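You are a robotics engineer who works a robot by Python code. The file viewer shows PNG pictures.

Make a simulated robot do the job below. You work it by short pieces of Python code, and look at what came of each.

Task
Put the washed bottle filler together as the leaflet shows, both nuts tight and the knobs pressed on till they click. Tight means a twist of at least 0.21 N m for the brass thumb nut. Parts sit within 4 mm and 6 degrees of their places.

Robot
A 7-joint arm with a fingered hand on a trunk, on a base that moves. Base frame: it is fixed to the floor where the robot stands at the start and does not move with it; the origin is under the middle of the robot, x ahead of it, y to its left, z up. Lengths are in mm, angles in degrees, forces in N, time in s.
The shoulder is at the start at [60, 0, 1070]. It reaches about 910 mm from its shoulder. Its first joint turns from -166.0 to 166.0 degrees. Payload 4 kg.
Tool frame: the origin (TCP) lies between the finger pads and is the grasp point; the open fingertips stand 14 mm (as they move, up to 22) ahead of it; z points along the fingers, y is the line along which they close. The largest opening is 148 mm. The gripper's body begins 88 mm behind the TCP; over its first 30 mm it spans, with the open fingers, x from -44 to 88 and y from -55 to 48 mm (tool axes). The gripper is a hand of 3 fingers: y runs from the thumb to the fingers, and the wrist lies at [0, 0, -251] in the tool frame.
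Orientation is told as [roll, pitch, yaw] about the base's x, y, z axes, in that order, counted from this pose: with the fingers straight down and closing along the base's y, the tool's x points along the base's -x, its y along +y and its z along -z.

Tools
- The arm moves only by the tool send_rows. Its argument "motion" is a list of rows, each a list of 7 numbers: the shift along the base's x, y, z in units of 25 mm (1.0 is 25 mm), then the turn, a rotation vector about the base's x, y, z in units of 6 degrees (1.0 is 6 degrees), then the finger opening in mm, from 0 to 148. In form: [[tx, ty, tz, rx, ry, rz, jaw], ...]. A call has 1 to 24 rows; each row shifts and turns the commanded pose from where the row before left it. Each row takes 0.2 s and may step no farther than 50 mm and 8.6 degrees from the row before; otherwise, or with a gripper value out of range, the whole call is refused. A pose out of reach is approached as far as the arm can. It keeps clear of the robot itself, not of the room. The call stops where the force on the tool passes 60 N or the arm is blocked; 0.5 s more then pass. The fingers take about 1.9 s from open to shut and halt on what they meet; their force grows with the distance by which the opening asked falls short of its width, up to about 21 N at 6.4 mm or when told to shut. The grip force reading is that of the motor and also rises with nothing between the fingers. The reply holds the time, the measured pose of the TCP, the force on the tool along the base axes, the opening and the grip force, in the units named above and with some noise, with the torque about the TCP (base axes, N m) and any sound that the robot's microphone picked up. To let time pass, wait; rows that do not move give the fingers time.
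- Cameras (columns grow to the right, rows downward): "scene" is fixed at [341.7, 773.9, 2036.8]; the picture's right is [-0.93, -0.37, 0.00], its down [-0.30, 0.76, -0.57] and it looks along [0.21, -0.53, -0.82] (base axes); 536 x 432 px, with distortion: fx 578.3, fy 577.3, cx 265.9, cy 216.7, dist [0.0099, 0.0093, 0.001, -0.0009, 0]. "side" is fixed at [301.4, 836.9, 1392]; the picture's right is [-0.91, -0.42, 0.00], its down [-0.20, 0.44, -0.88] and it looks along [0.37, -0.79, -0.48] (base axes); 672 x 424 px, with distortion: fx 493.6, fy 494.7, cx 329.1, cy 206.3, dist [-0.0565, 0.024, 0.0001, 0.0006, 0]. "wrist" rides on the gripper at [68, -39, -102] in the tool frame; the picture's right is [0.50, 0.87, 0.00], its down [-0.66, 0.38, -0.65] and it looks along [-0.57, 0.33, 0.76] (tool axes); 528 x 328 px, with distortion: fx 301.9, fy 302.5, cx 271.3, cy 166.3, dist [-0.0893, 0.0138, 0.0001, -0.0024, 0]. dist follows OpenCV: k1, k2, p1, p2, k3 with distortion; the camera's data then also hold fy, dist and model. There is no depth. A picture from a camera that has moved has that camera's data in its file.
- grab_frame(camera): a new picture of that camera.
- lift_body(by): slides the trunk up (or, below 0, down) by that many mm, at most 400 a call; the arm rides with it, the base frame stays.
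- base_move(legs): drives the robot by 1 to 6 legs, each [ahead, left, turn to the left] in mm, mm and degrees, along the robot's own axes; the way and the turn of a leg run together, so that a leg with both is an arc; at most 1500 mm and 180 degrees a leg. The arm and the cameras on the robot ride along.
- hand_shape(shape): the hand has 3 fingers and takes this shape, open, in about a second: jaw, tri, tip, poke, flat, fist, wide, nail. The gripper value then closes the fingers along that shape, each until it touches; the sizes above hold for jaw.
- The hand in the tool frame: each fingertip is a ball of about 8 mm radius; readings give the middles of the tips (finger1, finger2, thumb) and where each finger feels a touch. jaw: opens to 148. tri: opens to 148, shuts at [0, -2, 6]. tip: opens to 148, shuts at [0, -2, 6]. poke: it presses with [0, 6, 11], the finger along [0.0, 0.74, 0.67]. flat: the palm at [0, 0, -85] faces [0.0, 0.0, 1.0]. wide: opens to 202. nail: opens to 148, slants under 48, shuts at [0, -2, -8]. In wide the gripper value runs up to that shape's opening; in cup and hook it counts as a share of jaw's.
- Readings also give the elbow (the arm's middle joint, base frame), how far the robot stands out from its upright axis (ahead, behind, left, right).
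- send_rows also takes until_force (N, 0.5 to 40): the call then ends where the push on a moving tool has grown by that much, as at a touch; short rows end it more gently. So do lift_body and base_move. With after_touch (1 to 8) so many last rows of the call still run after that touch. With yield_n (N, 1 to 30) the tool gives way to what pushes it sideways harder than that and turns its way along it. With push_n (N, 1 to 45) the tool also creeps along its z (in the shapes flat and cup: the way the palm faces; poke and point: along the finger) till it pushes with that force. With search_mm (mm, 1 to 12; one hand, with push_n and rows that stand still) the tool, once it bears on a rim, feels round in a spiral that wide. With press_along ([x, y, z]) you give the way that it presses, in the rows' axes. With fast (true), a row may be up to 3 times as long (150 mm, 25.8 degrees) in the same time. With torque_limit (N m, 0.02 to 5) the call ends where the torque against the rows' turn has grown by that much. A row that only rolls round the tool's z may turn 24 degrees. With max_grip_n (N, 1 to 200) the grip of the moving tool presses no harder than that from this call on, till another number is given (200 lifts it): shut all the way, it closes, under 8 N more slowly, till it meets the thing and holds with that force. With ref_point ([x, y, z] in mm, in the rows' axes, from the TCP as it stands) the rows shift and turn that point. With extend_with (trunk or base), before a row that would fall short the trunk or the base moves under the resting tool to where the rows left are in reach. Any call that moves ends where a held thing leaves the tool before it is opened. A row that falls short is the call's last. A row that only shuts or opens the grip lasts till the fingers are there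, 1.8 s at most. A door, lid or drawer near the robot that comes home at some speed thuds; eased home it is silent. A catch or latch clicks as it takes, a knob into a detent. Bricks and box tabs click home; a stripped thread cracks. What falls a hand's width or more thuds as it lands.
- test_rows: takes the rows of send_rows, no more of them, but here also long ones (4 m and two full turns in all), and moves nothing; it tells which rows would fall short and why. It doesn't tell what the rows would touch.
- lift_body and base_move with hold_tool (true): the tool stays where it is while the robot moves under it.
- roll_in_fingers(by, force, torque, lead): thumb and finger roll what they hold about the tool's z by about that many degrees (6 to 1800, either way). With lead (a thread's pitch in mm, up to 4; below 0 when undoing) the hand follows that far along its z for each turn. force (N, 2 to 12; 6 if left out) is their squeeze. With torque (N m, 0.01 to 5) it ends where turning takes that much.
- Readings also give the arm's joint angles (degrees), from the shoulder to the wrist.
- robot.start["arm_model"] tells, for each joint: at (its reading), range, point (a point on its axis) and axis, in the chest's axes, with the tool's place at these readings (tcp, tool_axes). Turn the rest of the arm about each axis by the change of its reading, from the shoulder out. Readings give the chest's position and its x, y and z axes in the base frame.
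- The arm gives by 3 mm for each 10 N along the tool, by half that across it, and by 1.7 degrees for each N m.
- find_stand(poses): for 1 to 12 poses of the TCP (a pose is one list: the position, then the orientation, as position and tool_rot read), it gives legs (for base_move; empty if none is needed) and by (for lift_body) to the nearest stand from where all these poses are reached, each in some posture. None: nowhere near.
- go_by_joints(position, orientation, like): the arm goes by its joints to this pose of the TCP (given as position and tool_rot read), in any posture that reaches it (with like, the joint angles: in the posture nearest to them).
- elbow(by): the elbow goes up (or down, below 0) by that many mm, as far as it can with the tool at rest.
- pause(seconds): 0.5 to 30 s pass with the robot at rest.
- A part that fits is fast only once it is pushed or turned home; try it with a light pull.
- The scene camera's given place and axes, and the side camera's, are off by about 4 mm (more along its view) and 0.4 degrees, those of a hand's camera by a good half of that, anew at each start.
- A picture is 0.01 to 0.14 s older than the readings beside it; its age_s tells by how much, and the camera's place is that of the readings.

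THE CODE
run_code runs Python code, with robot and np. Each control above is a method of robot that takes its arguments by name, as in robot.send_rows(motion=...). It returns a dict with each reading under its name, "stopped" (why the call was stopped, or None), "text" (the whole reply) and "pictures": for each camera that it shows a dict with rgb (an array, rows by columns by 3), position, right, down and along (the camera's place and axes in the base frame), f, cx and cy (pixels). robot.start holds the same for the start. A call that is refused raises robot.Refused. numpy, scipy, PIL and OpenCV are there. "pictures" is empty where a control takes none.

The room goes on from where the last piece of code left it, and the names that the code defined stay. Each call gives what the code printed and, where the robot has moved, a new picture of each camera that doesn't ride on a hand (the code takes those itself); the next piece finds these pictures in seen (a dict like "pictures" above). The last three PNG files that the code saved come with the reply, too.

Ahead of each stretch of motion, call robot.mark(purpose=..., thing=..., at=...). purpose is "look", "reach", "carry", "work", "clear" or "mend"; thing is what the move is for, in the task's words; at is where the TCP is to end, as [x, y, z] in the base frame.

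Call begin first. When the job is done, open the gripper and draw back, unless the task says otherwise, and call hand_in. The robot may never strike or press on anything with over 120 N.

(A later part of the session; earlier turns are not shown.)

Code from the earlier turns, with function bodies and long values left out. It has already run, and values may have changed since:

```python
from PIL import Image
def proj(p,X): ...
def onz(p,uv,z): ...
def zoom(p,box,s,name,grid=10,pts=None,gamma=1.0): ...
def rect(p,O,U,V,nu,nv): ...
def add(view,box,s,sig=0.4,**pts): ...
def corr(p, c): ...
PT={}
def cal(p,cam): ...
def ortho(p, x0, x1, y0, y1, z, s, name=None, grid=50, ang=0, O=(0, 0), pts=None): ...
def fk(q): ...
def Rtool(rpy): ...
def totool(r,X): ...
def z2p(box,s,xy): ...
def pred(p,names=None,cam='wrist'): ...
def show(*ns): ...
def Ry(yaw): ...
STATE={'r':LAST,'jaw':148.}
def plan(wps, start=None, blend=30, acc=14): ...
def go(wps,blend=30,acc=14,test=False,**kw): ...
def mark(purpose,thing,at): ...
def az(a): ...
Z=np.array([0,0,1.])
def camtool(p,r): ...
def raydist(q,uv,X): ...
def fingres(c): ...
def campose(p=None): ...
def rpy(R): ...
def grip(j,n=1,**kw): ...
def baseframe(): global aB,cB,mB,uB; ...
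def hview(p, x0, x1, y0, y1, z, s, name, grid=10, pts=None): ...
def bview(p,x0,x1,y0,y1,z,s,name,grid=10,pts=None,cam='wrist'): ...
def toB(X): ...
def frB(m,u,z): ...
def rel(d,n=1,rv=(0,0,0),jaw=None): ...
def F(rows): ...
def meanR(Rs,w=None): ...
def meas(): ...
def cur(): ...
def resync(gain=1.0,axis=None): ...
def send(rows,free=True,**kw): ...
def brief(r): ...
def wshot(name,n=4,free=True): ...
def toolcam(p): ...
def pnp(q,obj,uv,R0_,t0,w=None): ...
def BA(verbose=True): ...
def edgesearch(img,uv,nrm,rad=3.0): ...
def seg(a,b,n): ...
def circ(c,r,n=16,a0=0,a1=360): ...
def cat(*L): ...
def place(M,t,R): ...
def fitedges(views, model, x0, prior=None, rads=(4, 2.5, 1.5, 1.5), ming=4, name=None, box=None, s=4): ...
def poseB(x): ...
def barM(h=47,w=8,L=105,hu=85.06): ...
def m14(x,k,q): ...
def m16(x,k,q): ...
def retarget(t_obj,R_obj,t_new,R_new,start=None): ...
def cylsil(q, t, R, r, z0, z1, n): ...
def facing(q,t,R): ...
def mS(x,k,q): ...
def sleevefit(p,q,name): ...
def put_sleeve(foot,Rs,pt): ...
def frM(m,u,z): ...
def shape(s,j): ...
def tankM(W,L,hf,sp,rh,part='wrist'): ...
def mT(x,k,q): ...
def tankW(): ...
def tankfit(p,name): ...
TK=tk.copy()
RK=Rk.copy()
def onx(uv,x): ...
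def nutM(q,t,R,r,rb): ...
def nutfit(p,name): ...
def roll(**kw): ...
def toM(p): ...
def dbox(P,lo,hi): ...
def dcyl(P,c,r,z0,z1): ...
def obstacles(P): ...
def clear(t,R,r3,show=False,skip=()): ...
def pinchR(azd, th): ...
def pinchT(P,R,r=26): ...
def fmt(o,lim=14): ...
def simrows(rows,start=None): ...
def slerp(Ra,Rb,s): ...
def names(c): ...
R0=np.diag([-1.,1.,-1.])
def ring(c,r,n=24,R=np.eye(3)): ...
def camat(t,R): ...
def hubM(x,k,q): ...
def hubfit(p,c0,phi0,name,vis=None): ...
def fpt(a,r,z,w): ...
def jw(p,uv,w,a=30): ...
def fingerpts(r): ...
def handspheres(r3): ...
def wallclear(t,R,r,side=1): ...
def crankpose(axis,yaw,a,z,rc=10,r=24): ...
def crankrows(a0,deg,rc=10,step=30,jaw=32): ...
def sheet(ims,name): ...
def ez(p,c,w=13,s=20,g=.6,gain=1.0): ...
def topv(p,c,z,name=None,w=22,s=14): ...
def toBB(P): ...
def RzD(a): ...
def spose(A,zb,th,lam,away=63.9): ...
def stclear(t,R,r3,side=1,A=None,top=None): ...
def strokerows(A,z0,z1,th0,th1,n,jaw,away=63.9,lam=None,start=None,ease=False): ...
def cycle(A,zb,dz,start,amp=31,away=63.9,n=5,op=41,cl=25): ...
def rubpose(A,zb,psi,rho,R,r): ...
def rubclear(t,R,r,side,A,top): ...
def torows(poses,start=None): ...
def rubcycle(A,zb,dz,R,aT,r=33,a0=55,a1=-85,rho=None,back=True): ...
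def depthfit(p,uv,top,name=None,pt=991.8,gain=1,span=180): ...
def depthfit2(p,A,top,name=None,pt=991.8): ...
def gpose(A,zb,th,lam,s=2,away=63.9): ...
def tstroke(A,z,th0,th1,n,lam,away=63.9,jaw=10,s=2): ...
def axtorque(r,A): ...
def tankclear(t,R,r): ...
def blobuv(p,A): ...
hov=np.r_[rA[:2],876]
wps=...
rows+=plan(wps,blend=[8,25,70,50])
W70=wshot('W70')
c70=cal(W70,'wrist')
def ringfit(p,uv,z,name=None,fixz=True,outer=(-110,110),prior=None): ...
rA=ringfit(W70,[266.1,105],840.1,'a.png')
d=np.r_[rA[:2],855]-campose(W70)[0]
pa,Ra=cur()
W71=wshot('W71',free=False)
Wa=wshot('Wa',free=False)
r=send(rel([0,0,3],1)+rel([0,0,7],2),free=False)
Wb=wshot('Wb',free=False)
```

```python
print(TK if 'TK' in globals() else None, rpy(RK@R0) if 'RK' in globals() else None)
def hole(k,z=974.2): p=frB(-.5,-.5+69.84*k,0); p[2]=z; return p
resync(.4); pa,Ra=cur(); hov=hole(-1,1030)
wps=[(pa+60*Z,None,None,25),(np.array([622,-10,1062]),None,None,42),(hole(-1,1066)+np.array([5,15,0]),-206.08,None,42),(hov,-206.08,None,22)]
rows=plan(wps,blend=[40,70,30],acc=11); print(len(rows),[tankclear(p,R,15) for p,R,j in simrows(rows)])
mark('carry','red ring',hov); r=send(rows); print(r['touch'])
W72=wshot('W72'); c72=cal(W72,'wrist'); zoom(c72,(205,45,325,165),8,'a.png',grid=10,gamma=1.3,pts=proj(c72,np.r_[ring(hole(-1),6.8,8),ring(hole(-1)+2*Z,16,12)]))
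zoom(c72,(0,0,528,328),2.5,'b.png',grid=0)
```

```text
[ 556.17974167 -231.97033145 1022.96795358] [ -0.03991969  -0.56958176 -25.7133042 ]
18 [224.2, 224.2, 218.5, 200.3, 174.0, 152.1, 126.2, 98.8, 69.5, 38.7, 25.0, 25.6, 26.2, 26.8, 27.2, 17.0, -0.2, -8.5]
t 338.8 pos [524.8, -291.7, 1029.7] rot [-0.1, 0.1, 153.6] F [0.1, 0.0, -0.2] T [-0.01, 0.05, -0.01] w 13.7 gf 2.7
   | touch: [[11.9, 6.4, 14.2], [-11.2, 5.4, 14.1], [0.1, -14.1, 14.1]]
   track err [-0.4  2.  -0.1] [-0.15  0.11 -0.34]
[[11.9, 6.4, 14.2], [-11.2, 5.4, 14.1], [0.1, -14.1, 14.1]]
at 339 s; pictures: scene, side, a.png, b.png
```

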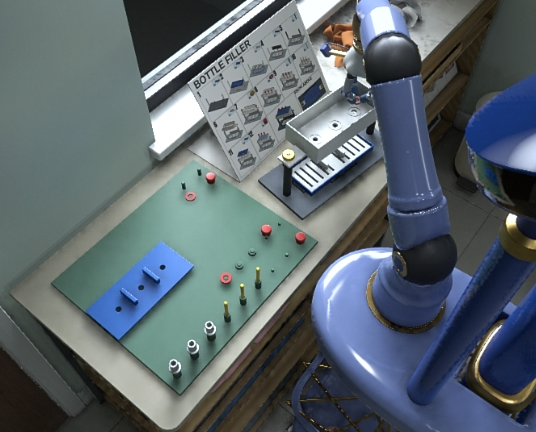

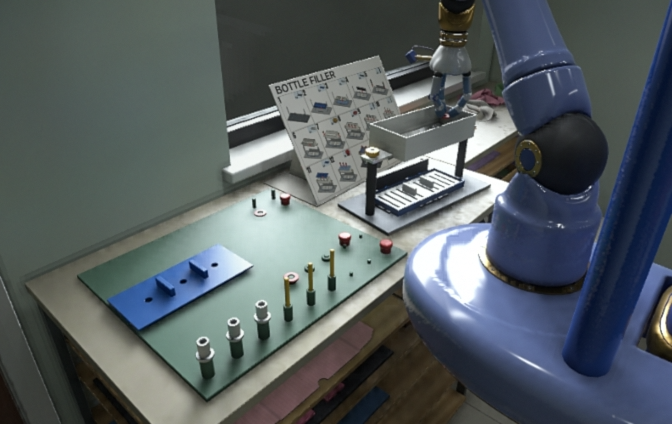

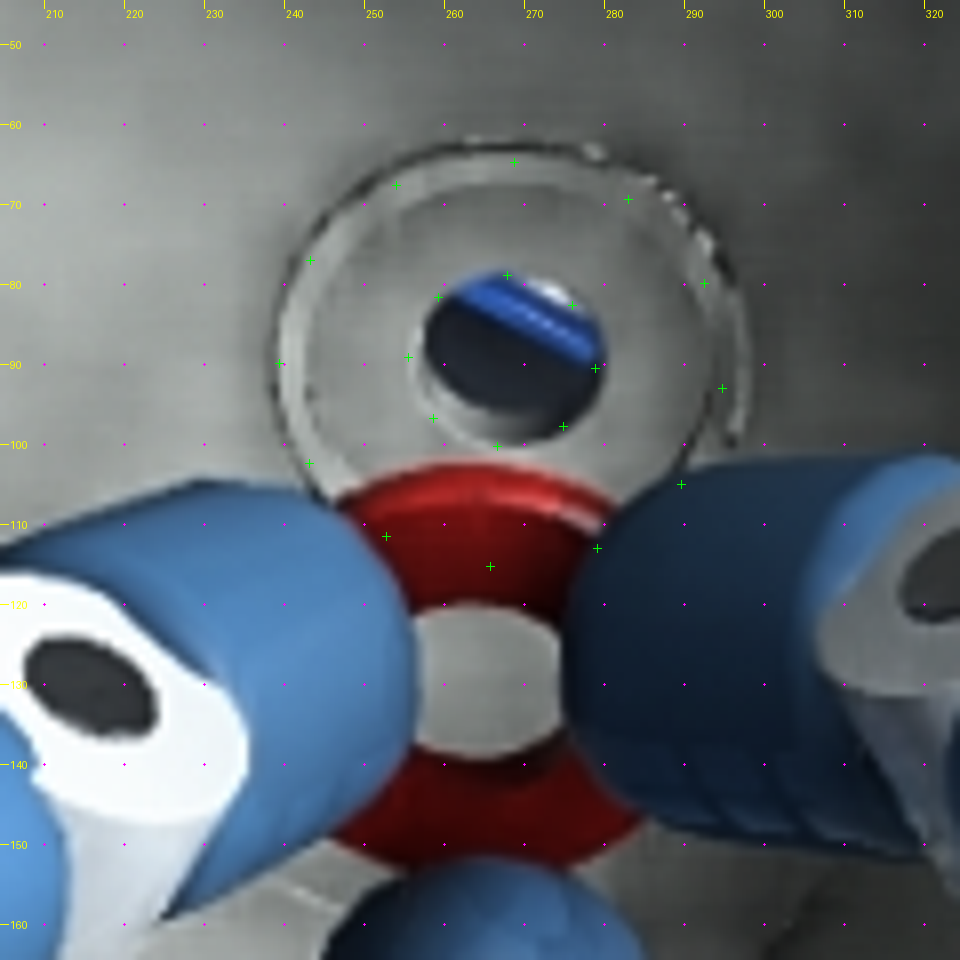

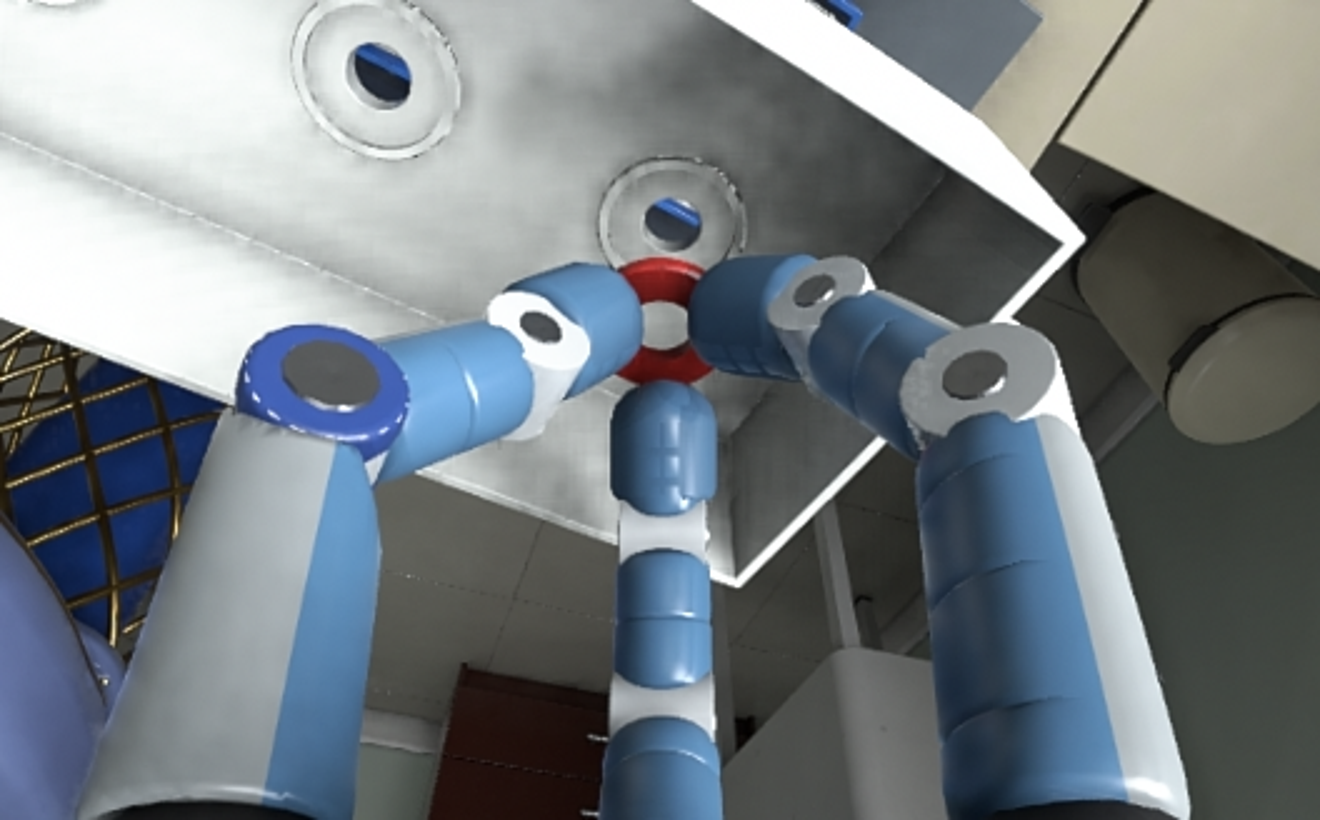

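```python
def seatfit(p,k,name=None,z=974.2):
    q=cal(p,'wrist'); q['rgbf']=p['rgbf']; c0=hole(k,z); c=q['position']-c0; a=np.degrees(np.arctan2(c[1],c[0]))
    def M(x,k,q): return cat(circ((x[0],x[1],z),x[2],26,a-150,a+150),circ((x[0],x[1],z+1.8),x[3],24,a-95,a+95))
    x=fitedges([q],M,[c0[0],c0[1],6.8,17.0],prior=[3,3,.3,.3],rads=(2.5,1.5,1.2),name=name); return np.array([x[0],x[1],z])
def heldring(p,zt=13.3,name=None,uv=(264,131.6)):
    t,R=campose(p); z=t[2]-zt; q=cal(p,'wrist'); q['rgbf']=p['rgbf']; c0=onz(q,uv,z); c=q['position']-c0; a=np.degrees(np.arctan2(c[1],c[0]))
    def M(x,k,q): return cat(circ((x[0],x[1],z),6.65,12,a-30,a+30),circ((x[0],x[1],z-3.5),13.7,14,a-28,a+28),circ((x[0],x[1],z),13.7,5,a+128,a+148),circ((x[0],x[1],z),13.7,5,a-148,a-128))
    x=fitedges([q],M,c0[:2],prior=[2,2],rads=(2.5,1.5,1.2),name=name); return np.array([x[0],x[1],z])
s_=seatfit(W72,-1,'a.png'); g_=heldring(W72,name='b.png'); t72=campose(W72)[0]; print(s_,g_,g_-t72,onz(c72,[267.7,89.2],974.2))
```

```text
fit [ 525.47 -295.5     6.76   16.93] sd [0.1  0.07 0.07 0.09] n 50 med 0.31 out 2
fit [ 524.77 -293.28] sd [0.04 0.1 ] n 36 med 0.11 out 0
[ 525.46959491 -295.50112221  974.2       ] [ 524.77252537 -293.281127   1016.59678793] [ -0.45758018  -0.06107551 -13.3       ] [ 525.97065954 -294.95813659  974.2       ]
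at 339 s; pictures: a.png, b.png
```

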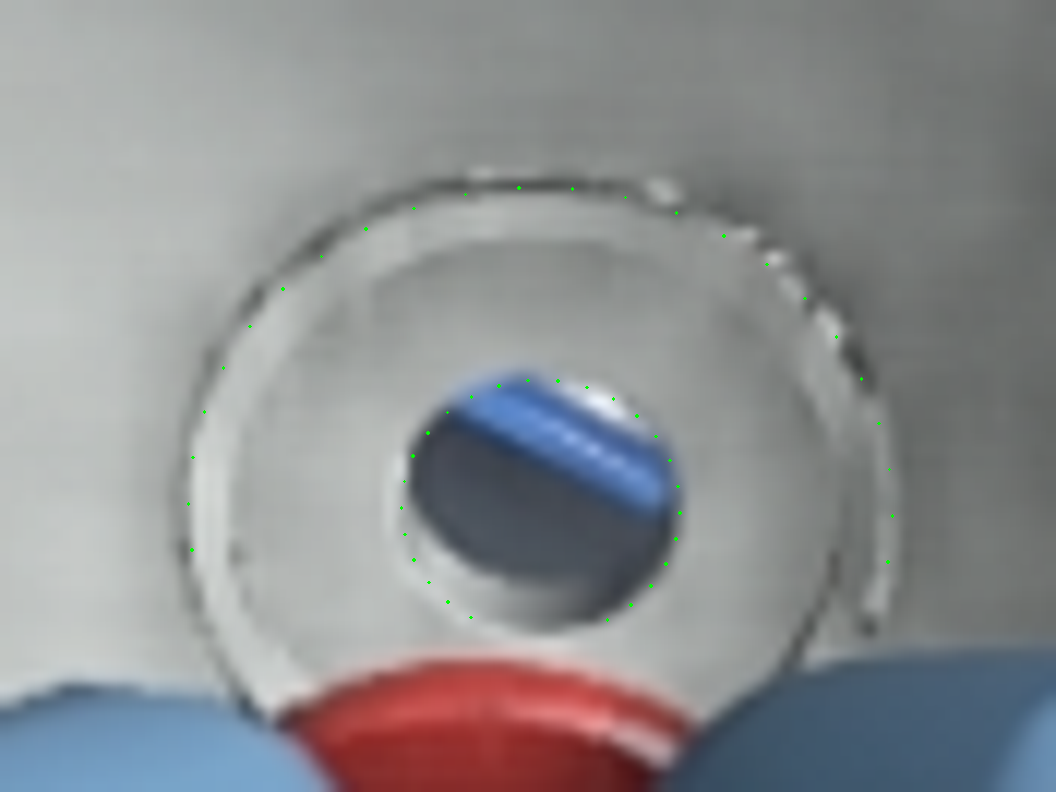

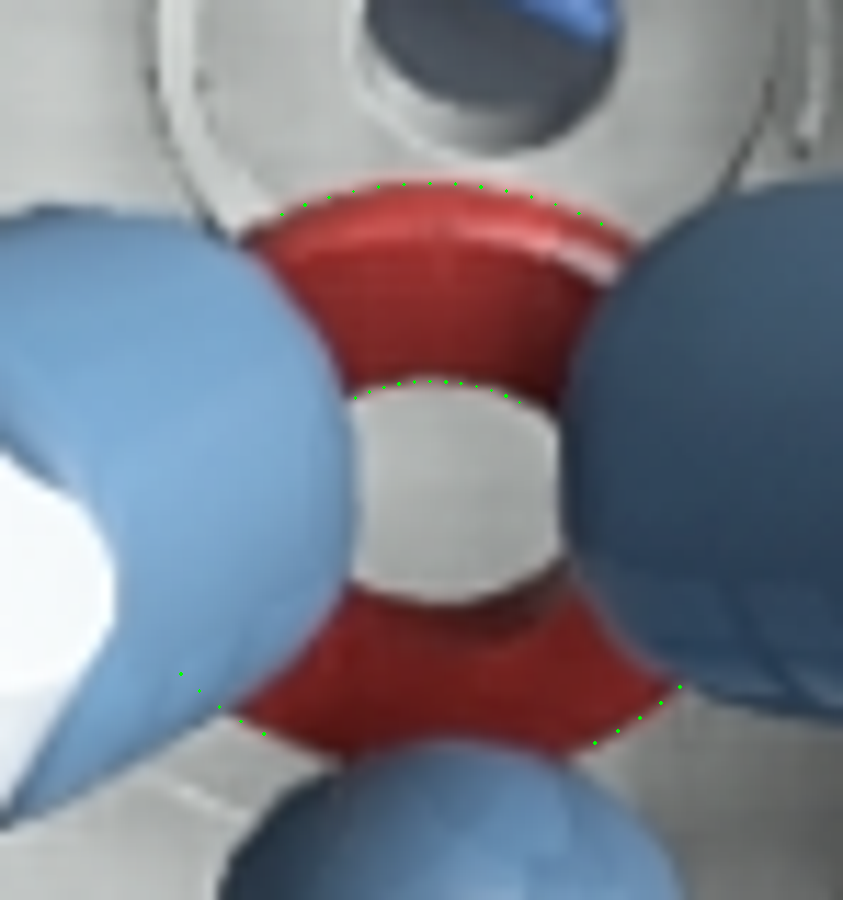

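```python
d=np.array([0.6,-1.9,995.5-t72[2]]); pa,Ra=cur(); mark('carry','red ring',pa+d-4.5*Z)
send(plan([(pa+d*[1,1,.4],None,None,16),(pa+d,None,None,16)],acc=10),free=False)
r=send(rel([0,0,-8],6),until_force=1.5); print(r['text'])
W73=wshot('W73',free=False); zoom(W73,(215,80,315,175),9,'a.png',grid=10,gamma=1.)
```

```text
t 339.9 pos [524.3, -296.2, 995.1] rot [-0.1, 0.1, 153.5] F [0.6, -0.3, 0.7] T [-0.01, -0.02, 0.01] w 13.7 gf 3.0
   | touch: [[9.8, 9.7, 14.3], [-12.0, 6.1, 13.8], [0.1, -13.8, 13.5]]
t 341.5 pos [524.6, -297.2, 990.8] rot [-0.1, 0.1, 153.5] F [0.1, -0.6, 0.2] T [0.01, -0.01, -0.01] w 13.8 gf 3.3
   | touch: [[10.1, 6.9, 12.4], [-11.4, 6.8, 14.4], [-1.1, -13.8, 14.1]]
   | stopped in row 6: the force on the tool changed by as much as was asked; the commanded pose now lies on the row's line, as far along as the tool got
t: 341.5
position: [524.6, -297.2, 990.8]
tool_rot: [-0.1, 0.1, 153.5]
ft_force: [0.1, -0.6, 0.2]
torque: [0.01, -0.01, -0.01]
grip_width: 13.8
grasp_force: 3.3
shape: tip
fingertips: [[11.6, 7.1, 5.4], [-13.3, 7.1, 6.3], [0.4, -13.7, 4.9]]
touch: [[10.1, 6.9, 12.4], [-11.4, 6.8, 14.4], [-1.1, -13.8, 14.1]]
joint angles: [29.4, 40.2, -24.6, 84.5, 18.4, 59.3, 41.8]
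elbow: [434.7, -14.5, 1376.0]
joints allow a turn about the tool's z of: [150.0, -260.0]
trunk travel left (down, up): [-577.0, 13.0]
robot x, y, heading: [219.3, 184.6, -16.5]
stands out: [531.0, 335.0, 316.0, 432.0]
chest position: [219.2, 187.5, 1142.2]
chest axes: [[0.9595, -0.2818, -0.0001], [0.2818, 0.9595, 0.0], [0.0001, -0.0001, 1.0]]
stopped in row 6: the force on the tool changed by as much as was asked; the commanded pose now lies on the row's line, as far along as the tool got
at 341 s; pictures: scene, side, a.png
```

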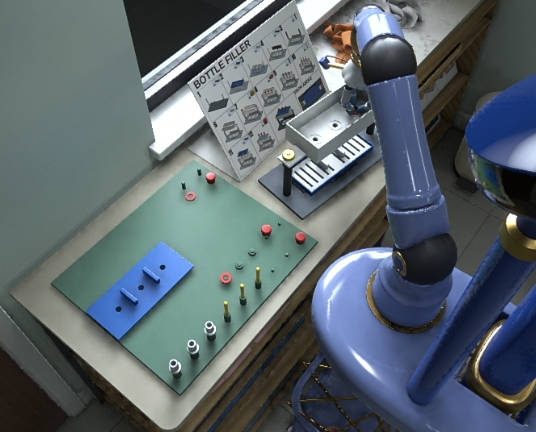

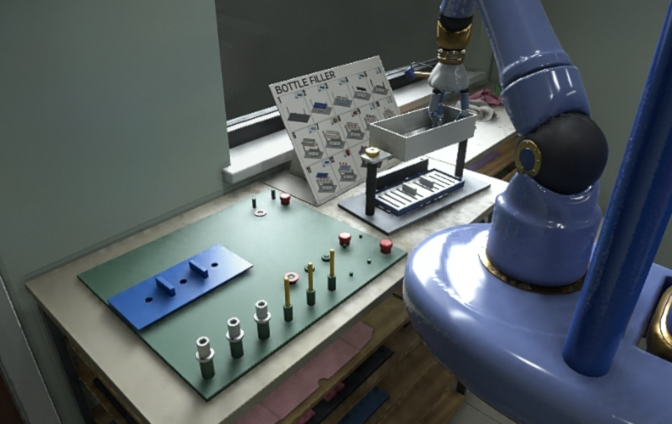

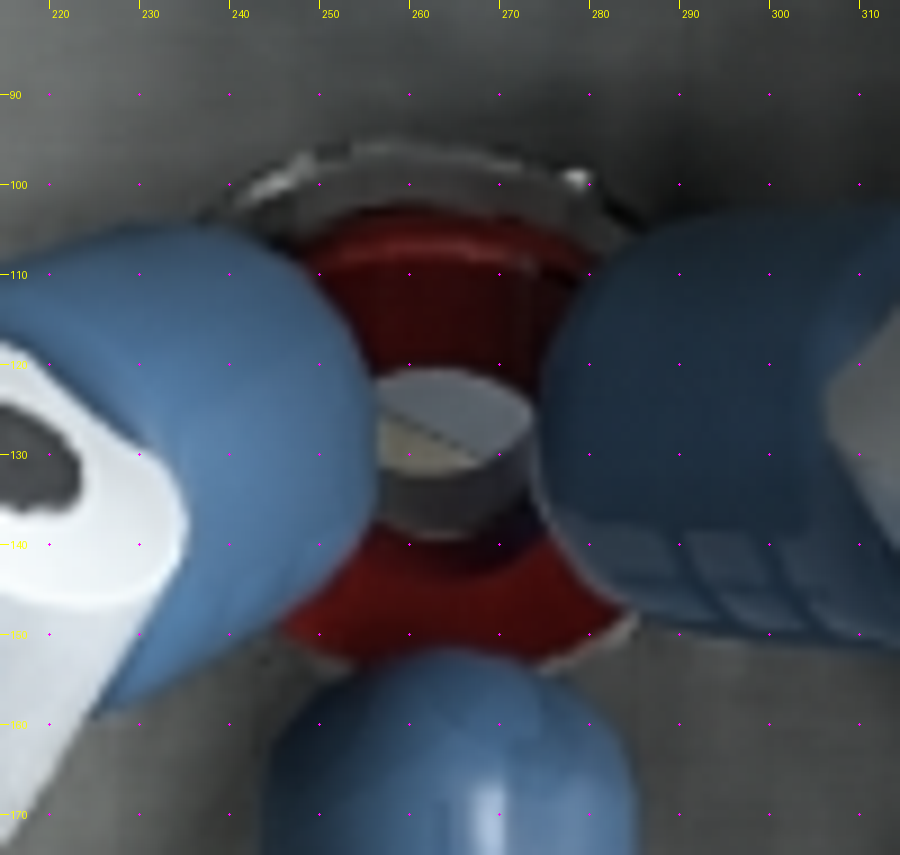

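```python
pa,Ra=cur(); mark('clear','red ring',pa+40*Z)
r=send(rel([0,.9,-.2],1)+[[0,0,0,0,0,0,19]]+rel([0,0,4],1,jaw=19)+rel([0,0,10],1,jaw=20)+rel([0,0,16],1,jaw=22)+rel([0,0,10],1,jaw=24))
W74=wshot('W74'); c74=cal(W74,'wrist'); zoom(c74,(215,45,315,135),9,'a.png',grid=10,gamma=.9)
```

```text
t 343.4 pos [525.5, -295.9, 1032.3] rot [-0.1, 0.2, 153.6] F [0.5, 0.8, -0.3] T [0.0, 0.0, 0.05] w 24.6 gf 0.0
   track err [ 0.  -0.8  1.2] [-0.08  0.18 -0.23]
at 343 s; pictures: scene, side, a.png
```

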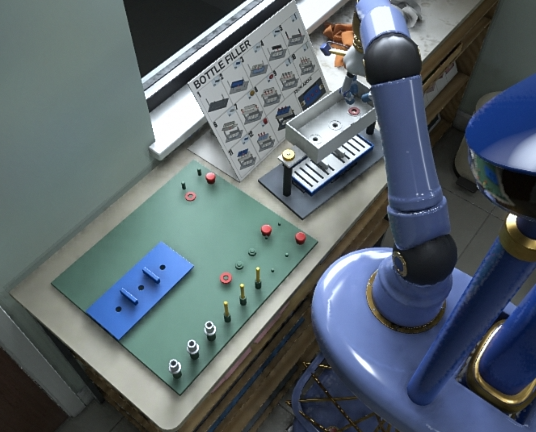

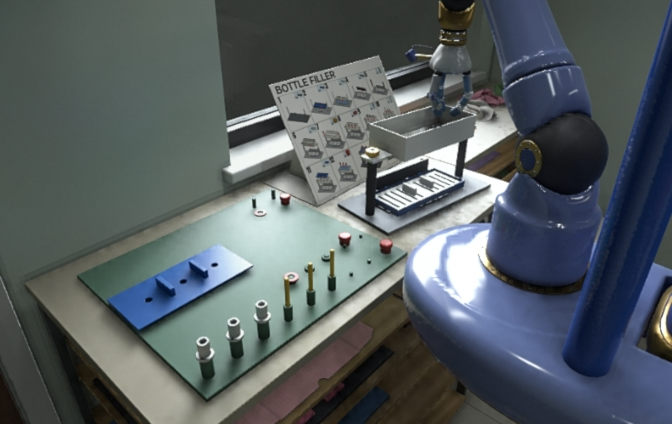

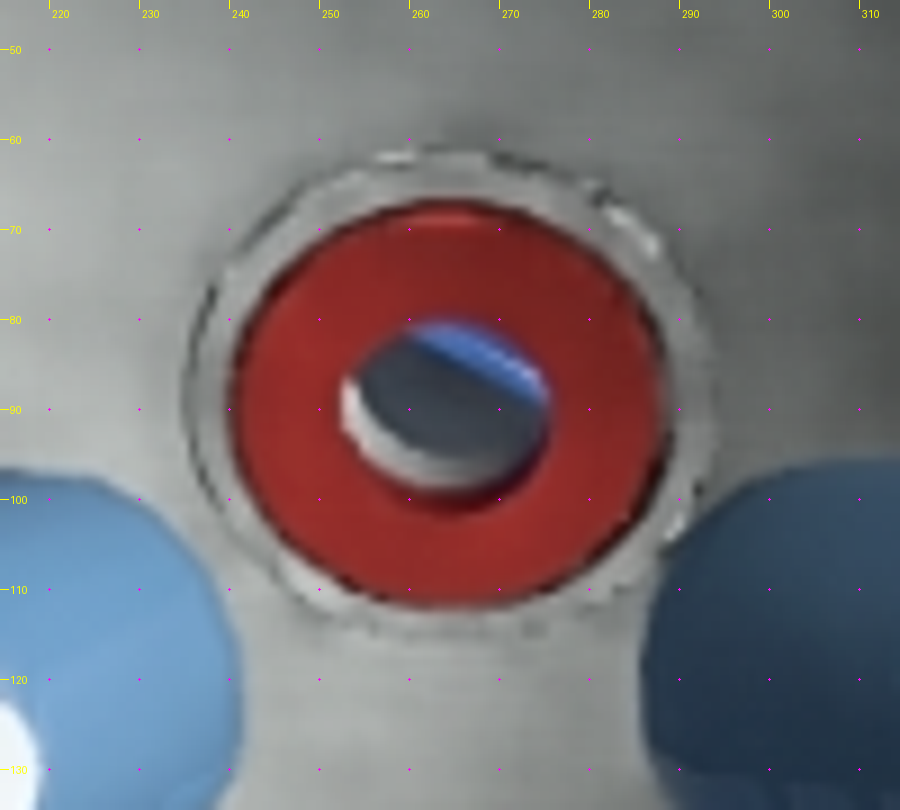

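```python
pa,Ra=cur(); rB=PT['ringB'].copy(); hov=np.r_[rB[:2]+[.5,-.5],874]
wps=[(pa+np.array([4,12,36]),None,24,30),(np.array([640,-20,1064]),None,18.5,47),(np.r_[rB[:2]+[-2,-15],980],-206,18.5,47),(hov,-206,18.5,32)]
rows=plan(wps,blend=[22,70,50]); print(len(rows),[tankclear(p,R,j/2+8) for p,R,j in simrows(rows)])
mark('reach','red ring',hov); r=send(rows); print(r['fingertips'])
W75=wshot('W75'); c75=cal(W75,'wrist'); zoom(c75,(205,55,325,165),8,'a.png',grid=10,gamma=.8,pts=proj(c75,np.r_[ring(rB,6.5,8),ring(rB,13.8,12)]))
```

```text
17 [7.2, 27.6, 28.6, 28.0, 27.4, 26.8, 50.7, 86.4, 123.3, 159.3, 195.7, 231.0, 253.1, 263.0, 267.6, 271.0, 272.6]
t 347.2 pos [671.9, 200.4, 873.0] rot [0.0, -0.3, 154.0] F [-0.1, 0.4, 0.0] T [0.01, 0.0, 0.03] w 19.0 gf 0.1
   track err [ 0.1 -0.2 -1. ] [-0.01 -0.28  0.04]
[[15.7, 9.6, 5.2], [-14.8, 9.6, 6.0], [0.6, -16.9, 5.8]]
at 347 s; pictures: scene, side, a.png
```

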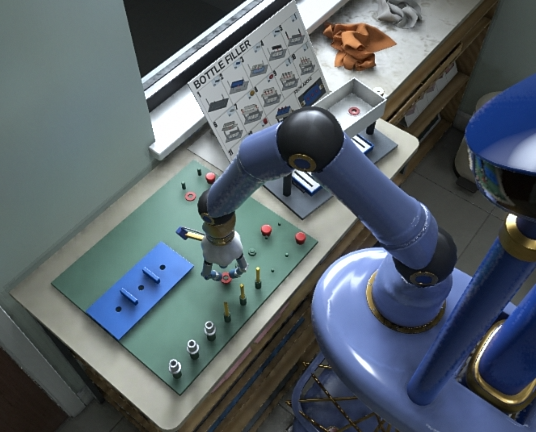

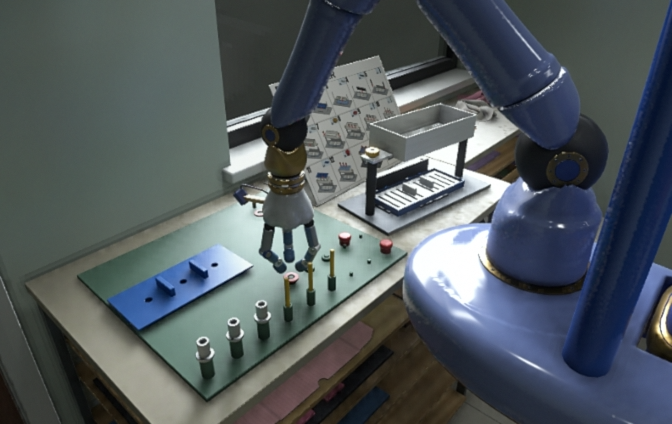

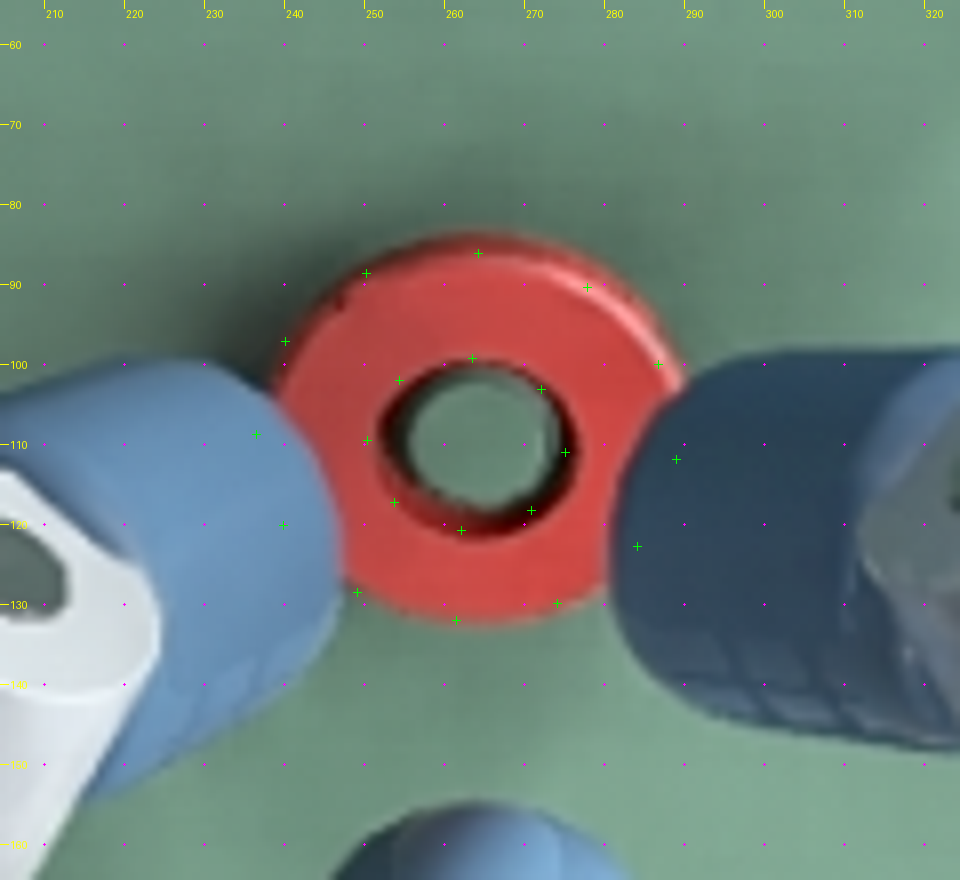

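```python
def pickring(W,uv,ztop):
    rr=ringfit(W,uv,ztop); d=np.r_[rr[:2],ztop+15.5]-campose(W)[0]; print(d)
    pa,Ra=cur(); mark('reach','red ring',pa+d-2.5*Z)
    send(plan([(pa+d,None,None,12)],acc=9),free=False)
    r=send(rel([0,0,-6],5),until_force=1.3); print(r['stopped'] is not None)
    return r
r=pickring(W75,[264.2,110.7],839.2)
Wa=wshot('Wa',free=False); zoom(Wa,(215,85,315,175),7,'a.png',grid=10,gamma=.8)
```

```text
fit [670.08 199.63   6.74  13.9 ] sd [0.07 0.06 0.05 0.09] n 42 med 0.07 out 0
[ -1.44243274  -0.05077048 -18.49614389]
t 348.2 pos [669.7, 201.4, 854.5] rot [0.0, -0.3, 154.0] F [-0.1, 0.4, 0.3] T [-0.01, 0.0, 0.01] w 19.0 gf 0.0
t 349.6 pos [668.0, 200.8, 852.8] rot [-0.1, -0.2, 154.0] F [0.4, 0.7, 1.1] T [0.0, 0.01, -0.01] w 19.2 gf 0.0
   | touch: [[13.0, 7.1, 13.0], -, -]
   | stopped in row 5: the force on the tool changed by as much as was asked; the commanded pose now lies on the row's line, as far along as the tool got
True
at 350 s; pictures: scene, side, a.png
```

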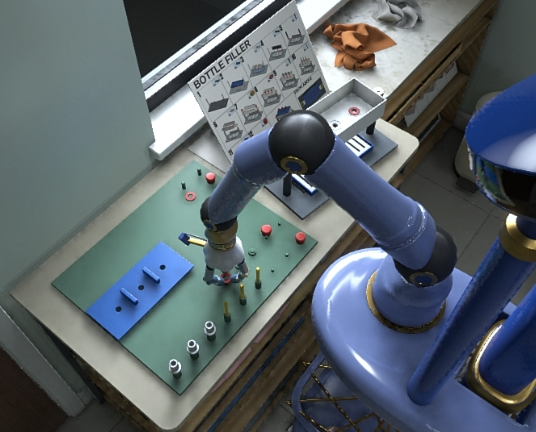

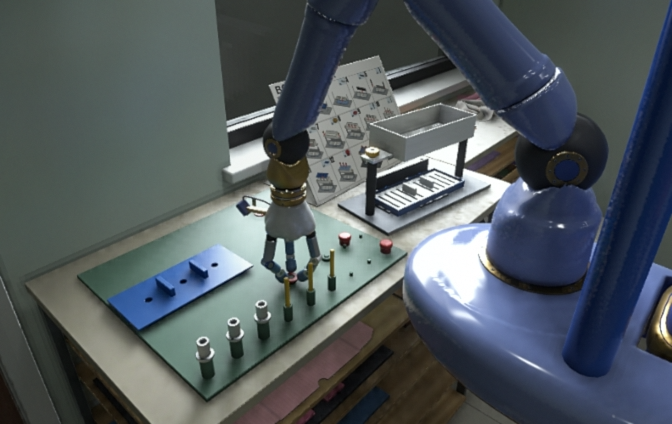

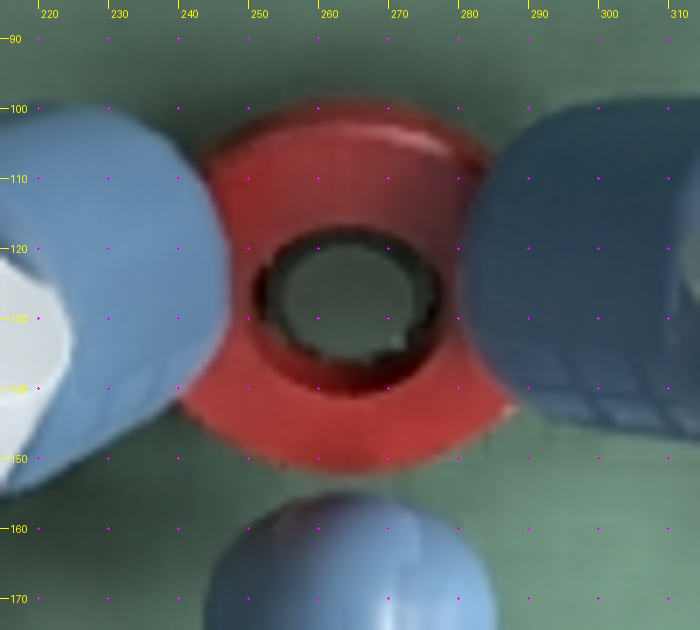

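```python
pa,Ra=cur()
mark('reach','red ring',pa+[1.0,0,-.7])
send(rel([1.0,0,-.7],1),free=False)
r=grip(4,3,max_grip_n=3); print(r['touch'],r['grip_width'],r['ft_force'])
W=wshot('W76',free=False); Image.fromarray(W['rgb']).resize((1056,656),Image.BICUBIC).save('w.png')
```

```text
t 350.3 pos [670.3, 201.3, 851.4] rot [-0.1, -0.2, 154.0] F [-0.1, -0.7, 2.6] T [-0.04, 0.0, 0.02] w 19.6 gf 0.1
   | touch: [[11.5, 7.7, 12.7], -, [0.1, -14.5, 12.1]]
t 351.2 pos [670.7, 200.9, 851.3] rot [-0.1, -0.2, 154.0] F [-0.5, -0.6, 2.9] T [-0.03, 0.0, 0.03] w 13.7 gf 2.9
   | mean force: [-0.2, -0.42, 3.5]
   | touch: [[13.8, 5.3, 13.7], [-10.7, 7.2, 13.6], [-1.4, -14.7, 14.3]]
   tips [[12.3, 8.3, 6.1], [-12.9, 7.1, 6.8], [0.1, -14.0, 5.2]]
[[13.8, 5.3, 13.7], [-10.7, 7.2, 13.6], [-1.4, -14.7, 14.3]] 13.7 [-0.5, -0.6, 2.9]
at 351 s; pictures: scene, side, w.png
```

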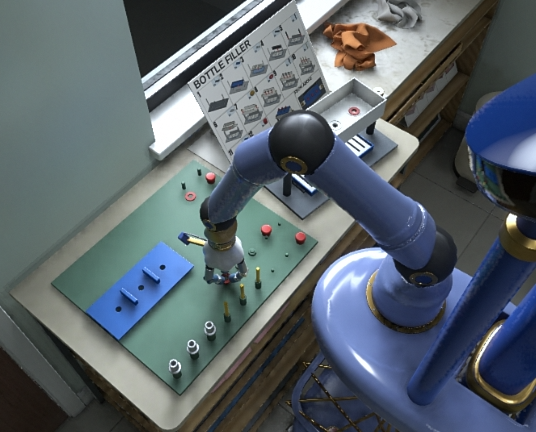

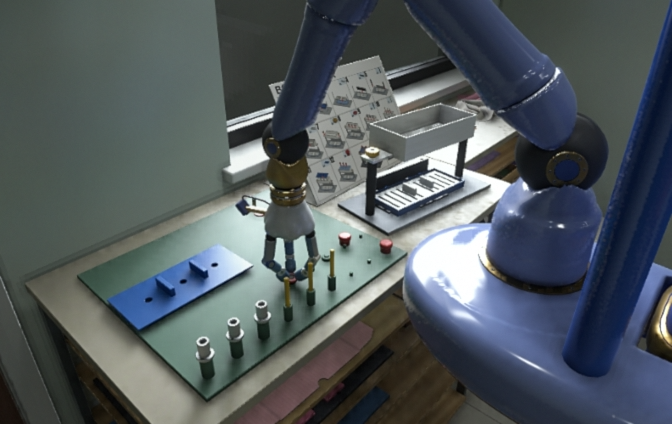

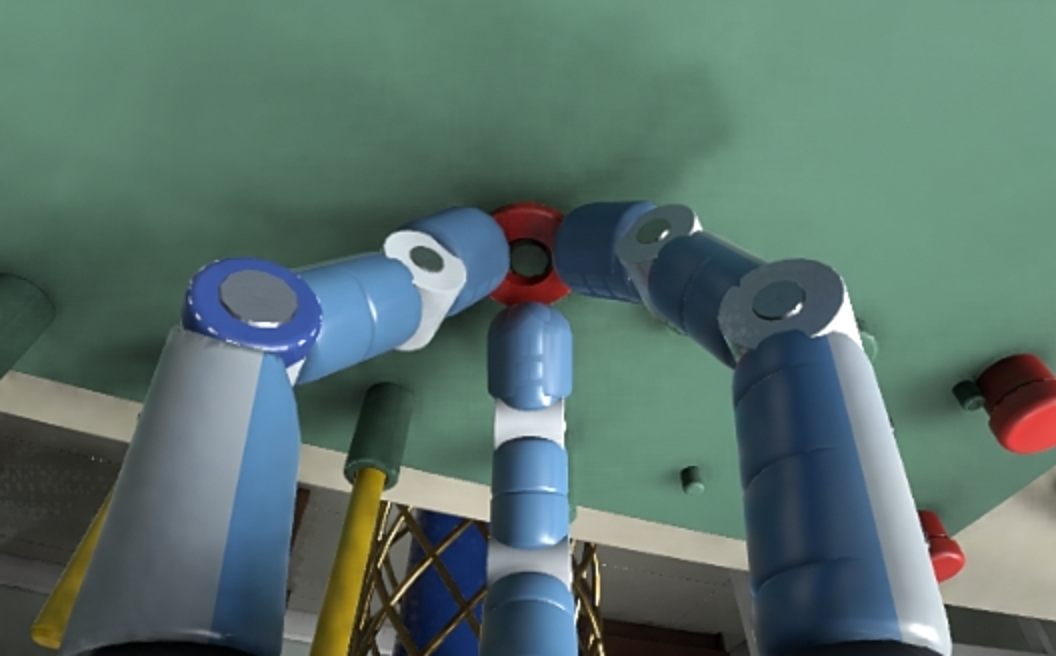

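```python
pa,Ra=cur()
tgt=hole(0,1030)
mark('carry','red ring',hole(0,991))
r=send(rel([0,0,12],2),free=False); print(r['touch'],r['grip_width'],r['ft_force'])
if r['grip_width']>12 and all(t is not None for t in r['touch']):
    pa,Ra=cur()
    rows=plan([(pa+[0,0,60],None,None,25),(np.array([640,20,1062.]),None,None,42),(hole(0,1066),None,None,42),(tgt,None,None,20)],acc=10)
    print(len(rows), min(tankclear(p,R,15) for p,R,j in simrows(rows)[:-3]))
    for p,R,j in simrows(rows): print(p.round(0),tankclear(p,R,15),min(v[0] for v in clear(p,R,[15]*3).values()))
    print(robot.test_rows(motion=F(rows)[:24])['text'])
```

```text
t 351.8 pos [671.1, 201.4, 863.1] rot [-0.1, -0.2, 154.0] F [0.3, -0.4, -0.7] T [0.0, 0.02, 0.0] w 13.7 gf 2.8
   | touch: [[13.3, 3.6, 13.6], [-9.8, 7.5, 14.1], [-2.4, -15.1, 14.3]]
[[13.3, 3.6, 13.6], [-9.8, 7.5, 14.1], [-2.4, -15.1, 14.3]] 13.7 [0.3, -0.4, -0.7]
18 25.5
[671. 200. 875.] 272.4 31.2
[671. 200. 895.] 272.4 51.5
[670. 195. 919.] 267.4 75.7
[667. 177. 942.] 250.0 98.1
[662. 147. 965.] 222.3 121.4
[656. 114. 990.] 196.5 146.5
[ 651.   81. 1015.] 171.5 171.7
[ 645.   48. 1040.] 146.8 196.8
[ 637.   12. 1060.] 117.9 213.0
[ 624.  -27. 1063.] 82.5 211.4
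[ 611.  -67. 1063.] 48.3 208.2
[ 598. -106. 1064.] 25.5 209.1
[ 585. -146. 1065.] 26.1 210.0
[ 572. -184. 1065.] 26.7 210.8
[ 562. -214. 1066.] 27.2 211.5
[ 557. -231. 1056.] 17.3 206.8
[ 556. -232. 1038.] -0.3 198.1
[ 556. -232. 1030.] -8.5 192.0
every row is in reach
fingertips at the last pose, as now bent (base frame): [[564.0, -243.0, 1023.0], [541.0, -232.0, 1024.0], [561.0, -219.0, 1023.0]]
at 352 s; pictures: scene, side
```

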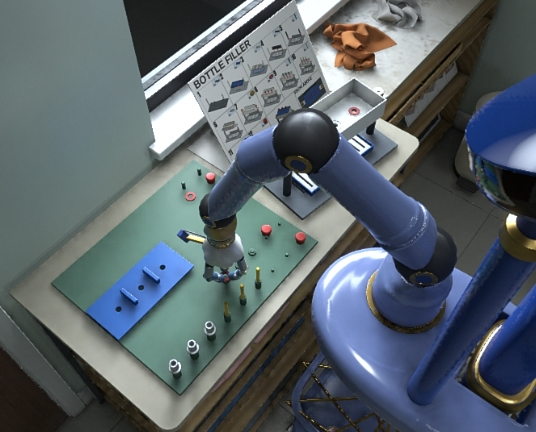

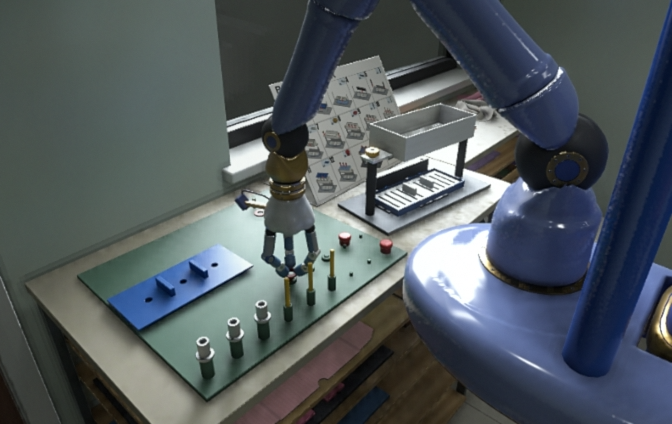

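```python
r=send(rows); print(r['touch'],r['grip_width'])
W=wshot('W77'); s_=seatfit(W,0,'a.png'); h_=heldring(W,name='b.png'); print(s_,h_,(s_-h_).round(2),campose(W)[0],hole(0))
Image.fromarray(W['rgb']).resize((1056,656),Image.BICUBIC).save('w.png')
```

```text
t 355.9 pos [553.4, -230.9, 1028.4] rot [-0.1, -0.3, 154.0] F [-0.2, 0.0, -0.8] T [-0.02, 0.02, -0.03] w 13.7 gf 2.3
   | touch: [[12.2, 4.6, 13.2], [-8.9, 5.6, 13.9], [-2.5, -15.5, 13.6]]
   track err [-1.5  0.7 -0.9] [-0.15 -0.15 -0.03]
[[12.2, 4.6, 13.2], [-8.9, 5.6, 13.9], [-2.5, -15.5, 13.6]] 13.7
fit [ 556.61 -232.67    6.72   16.94] sd [0.09 0.06 0.06 0.09] n 50 med 0.24 out 3
fit [ 555.87 -230.38] sd [0.04 0.12] n 35 med 0.11 out 1
[ 556.60673016 -232.66731422  974.2       ] [ 555.86524495 -230.37948938 1016.03471174] [  0.74  -2.29 -41.83] [ 555.08288478 -231.48608603 1029.33471174] [ 556.22629721 -232.00362408  974.2       ]
at 356 s; pictures: scene, side, a.png, b.png, w.png
```

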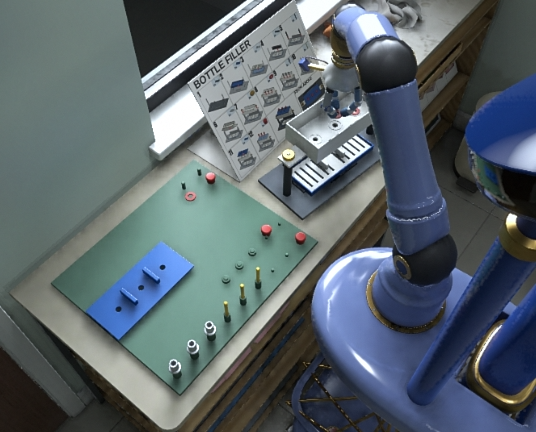

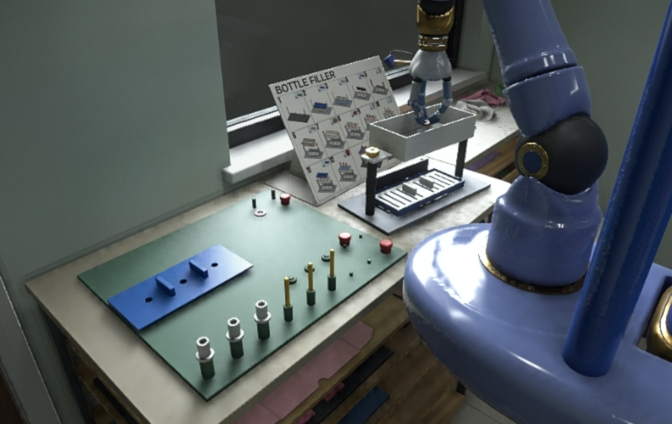

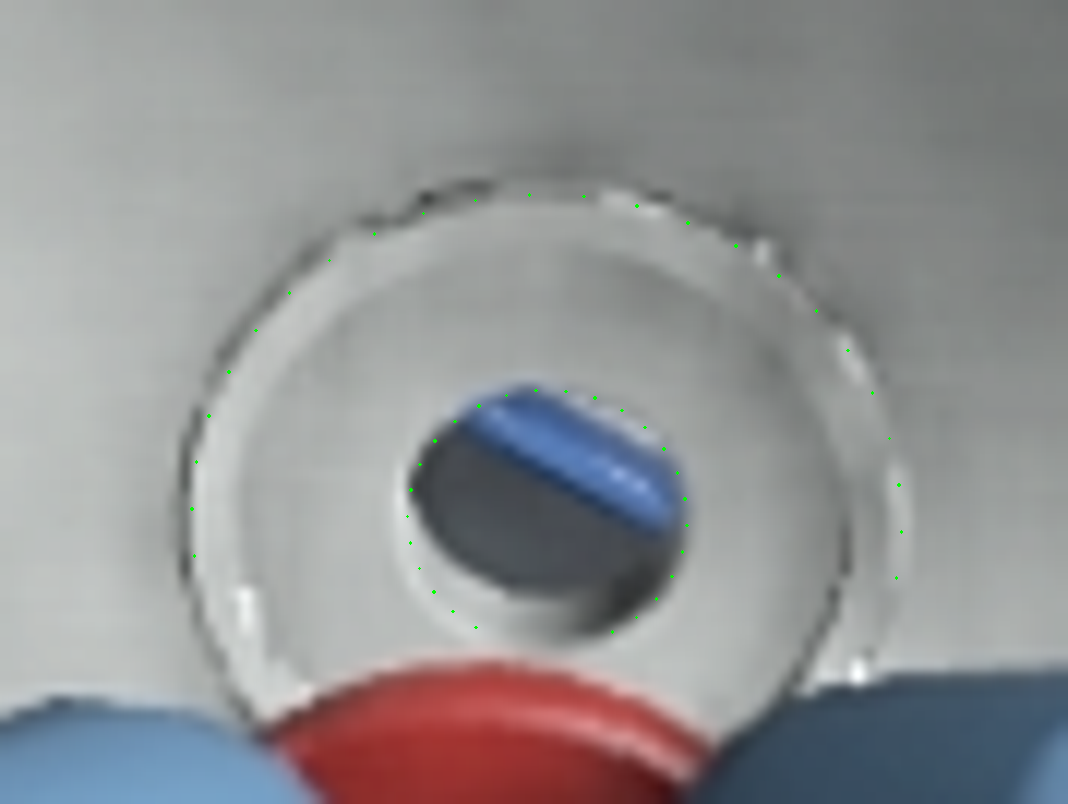

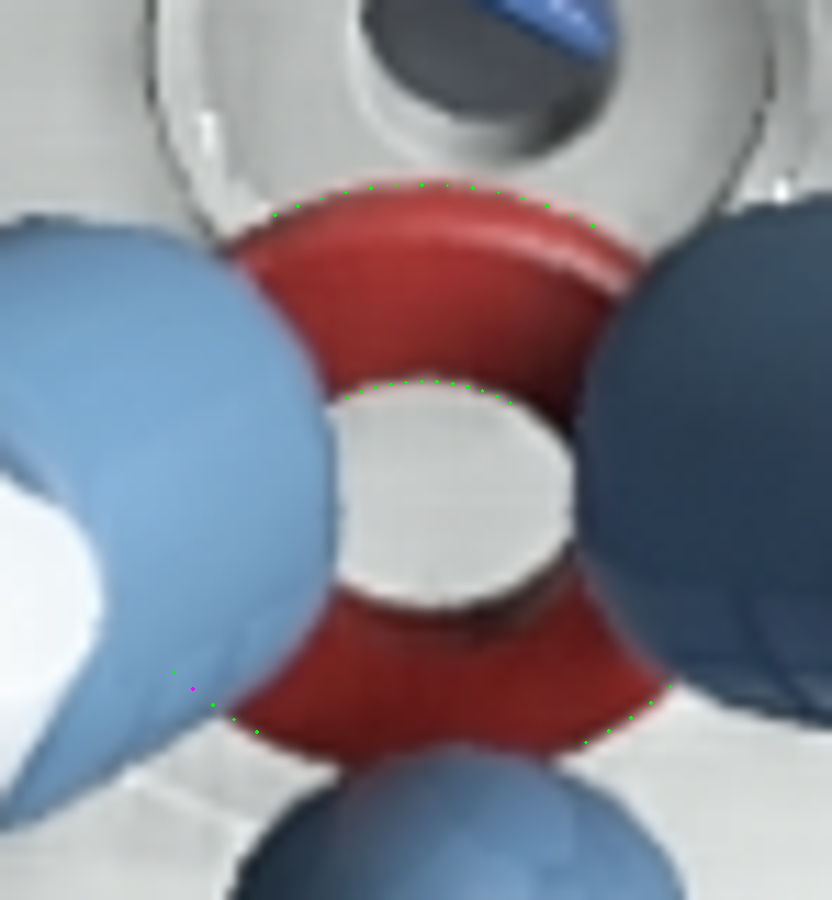

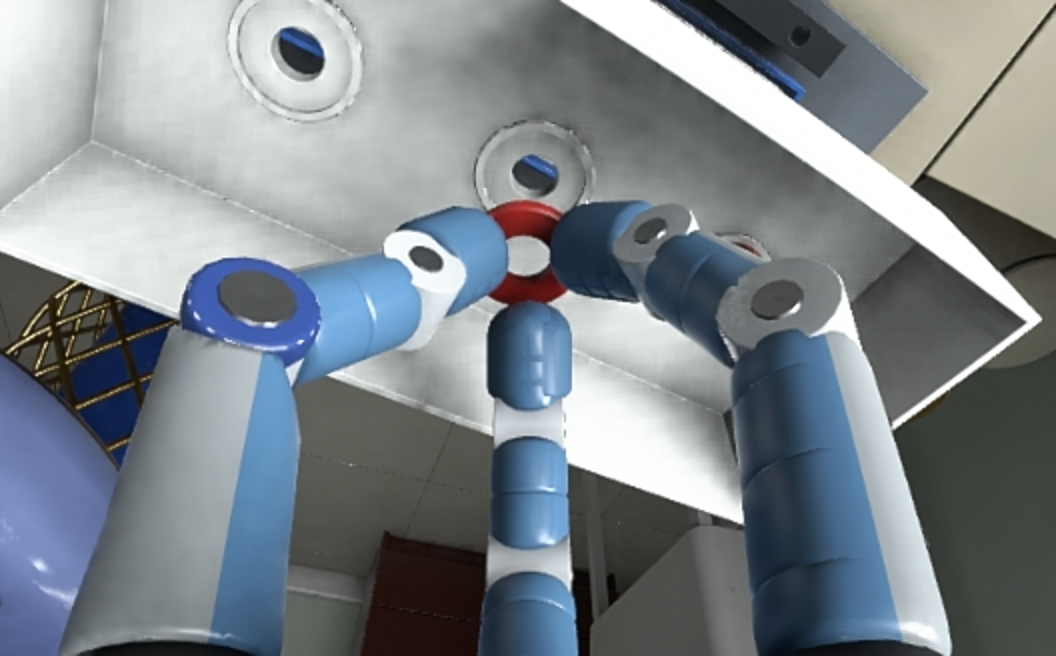

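```python
pa,Ra=cur(); d=s_-h_; d[2]=995.5-campose(W)[0][2]
mark('carry','red ring',pa+d-4.5*Z)
send(plan([(pa+d*[1,1,.4],None,None,12),(pa+d,None,None,12)],acc=8,blend=10),free=False)
W=wshot('W78',free=False); h_=heldring(W,name='b.png'); print(h_,campose(W)[0])
Image.fromarray(W['rgb']).resize((1056,656),Image.BICUBIC).save('w.png')
```

```text
t 357.1 pos [555.4, -233.5, 994.9] rot [-0.1, -0.2, 154.0] F [-0.3, 0.4, -0.5] T [0.03, 0.01, -0.04] w 13.7 gf 2.8
   | touch: [[11.6, 4.8, 14.9], [-9.7, 5.5, 14.3], [-3.0, -15.5, 13.0]]
fit [ 555.87 -232.34] sd [0.05 0.12] n 34 med 0.17 out 0
[ 555.87391002 -232.34451437  981.68430708] [ 555.06763638 -233.48522821  994.98430708]
at 357 s; pictures: scene, side, b.png, w.png
```

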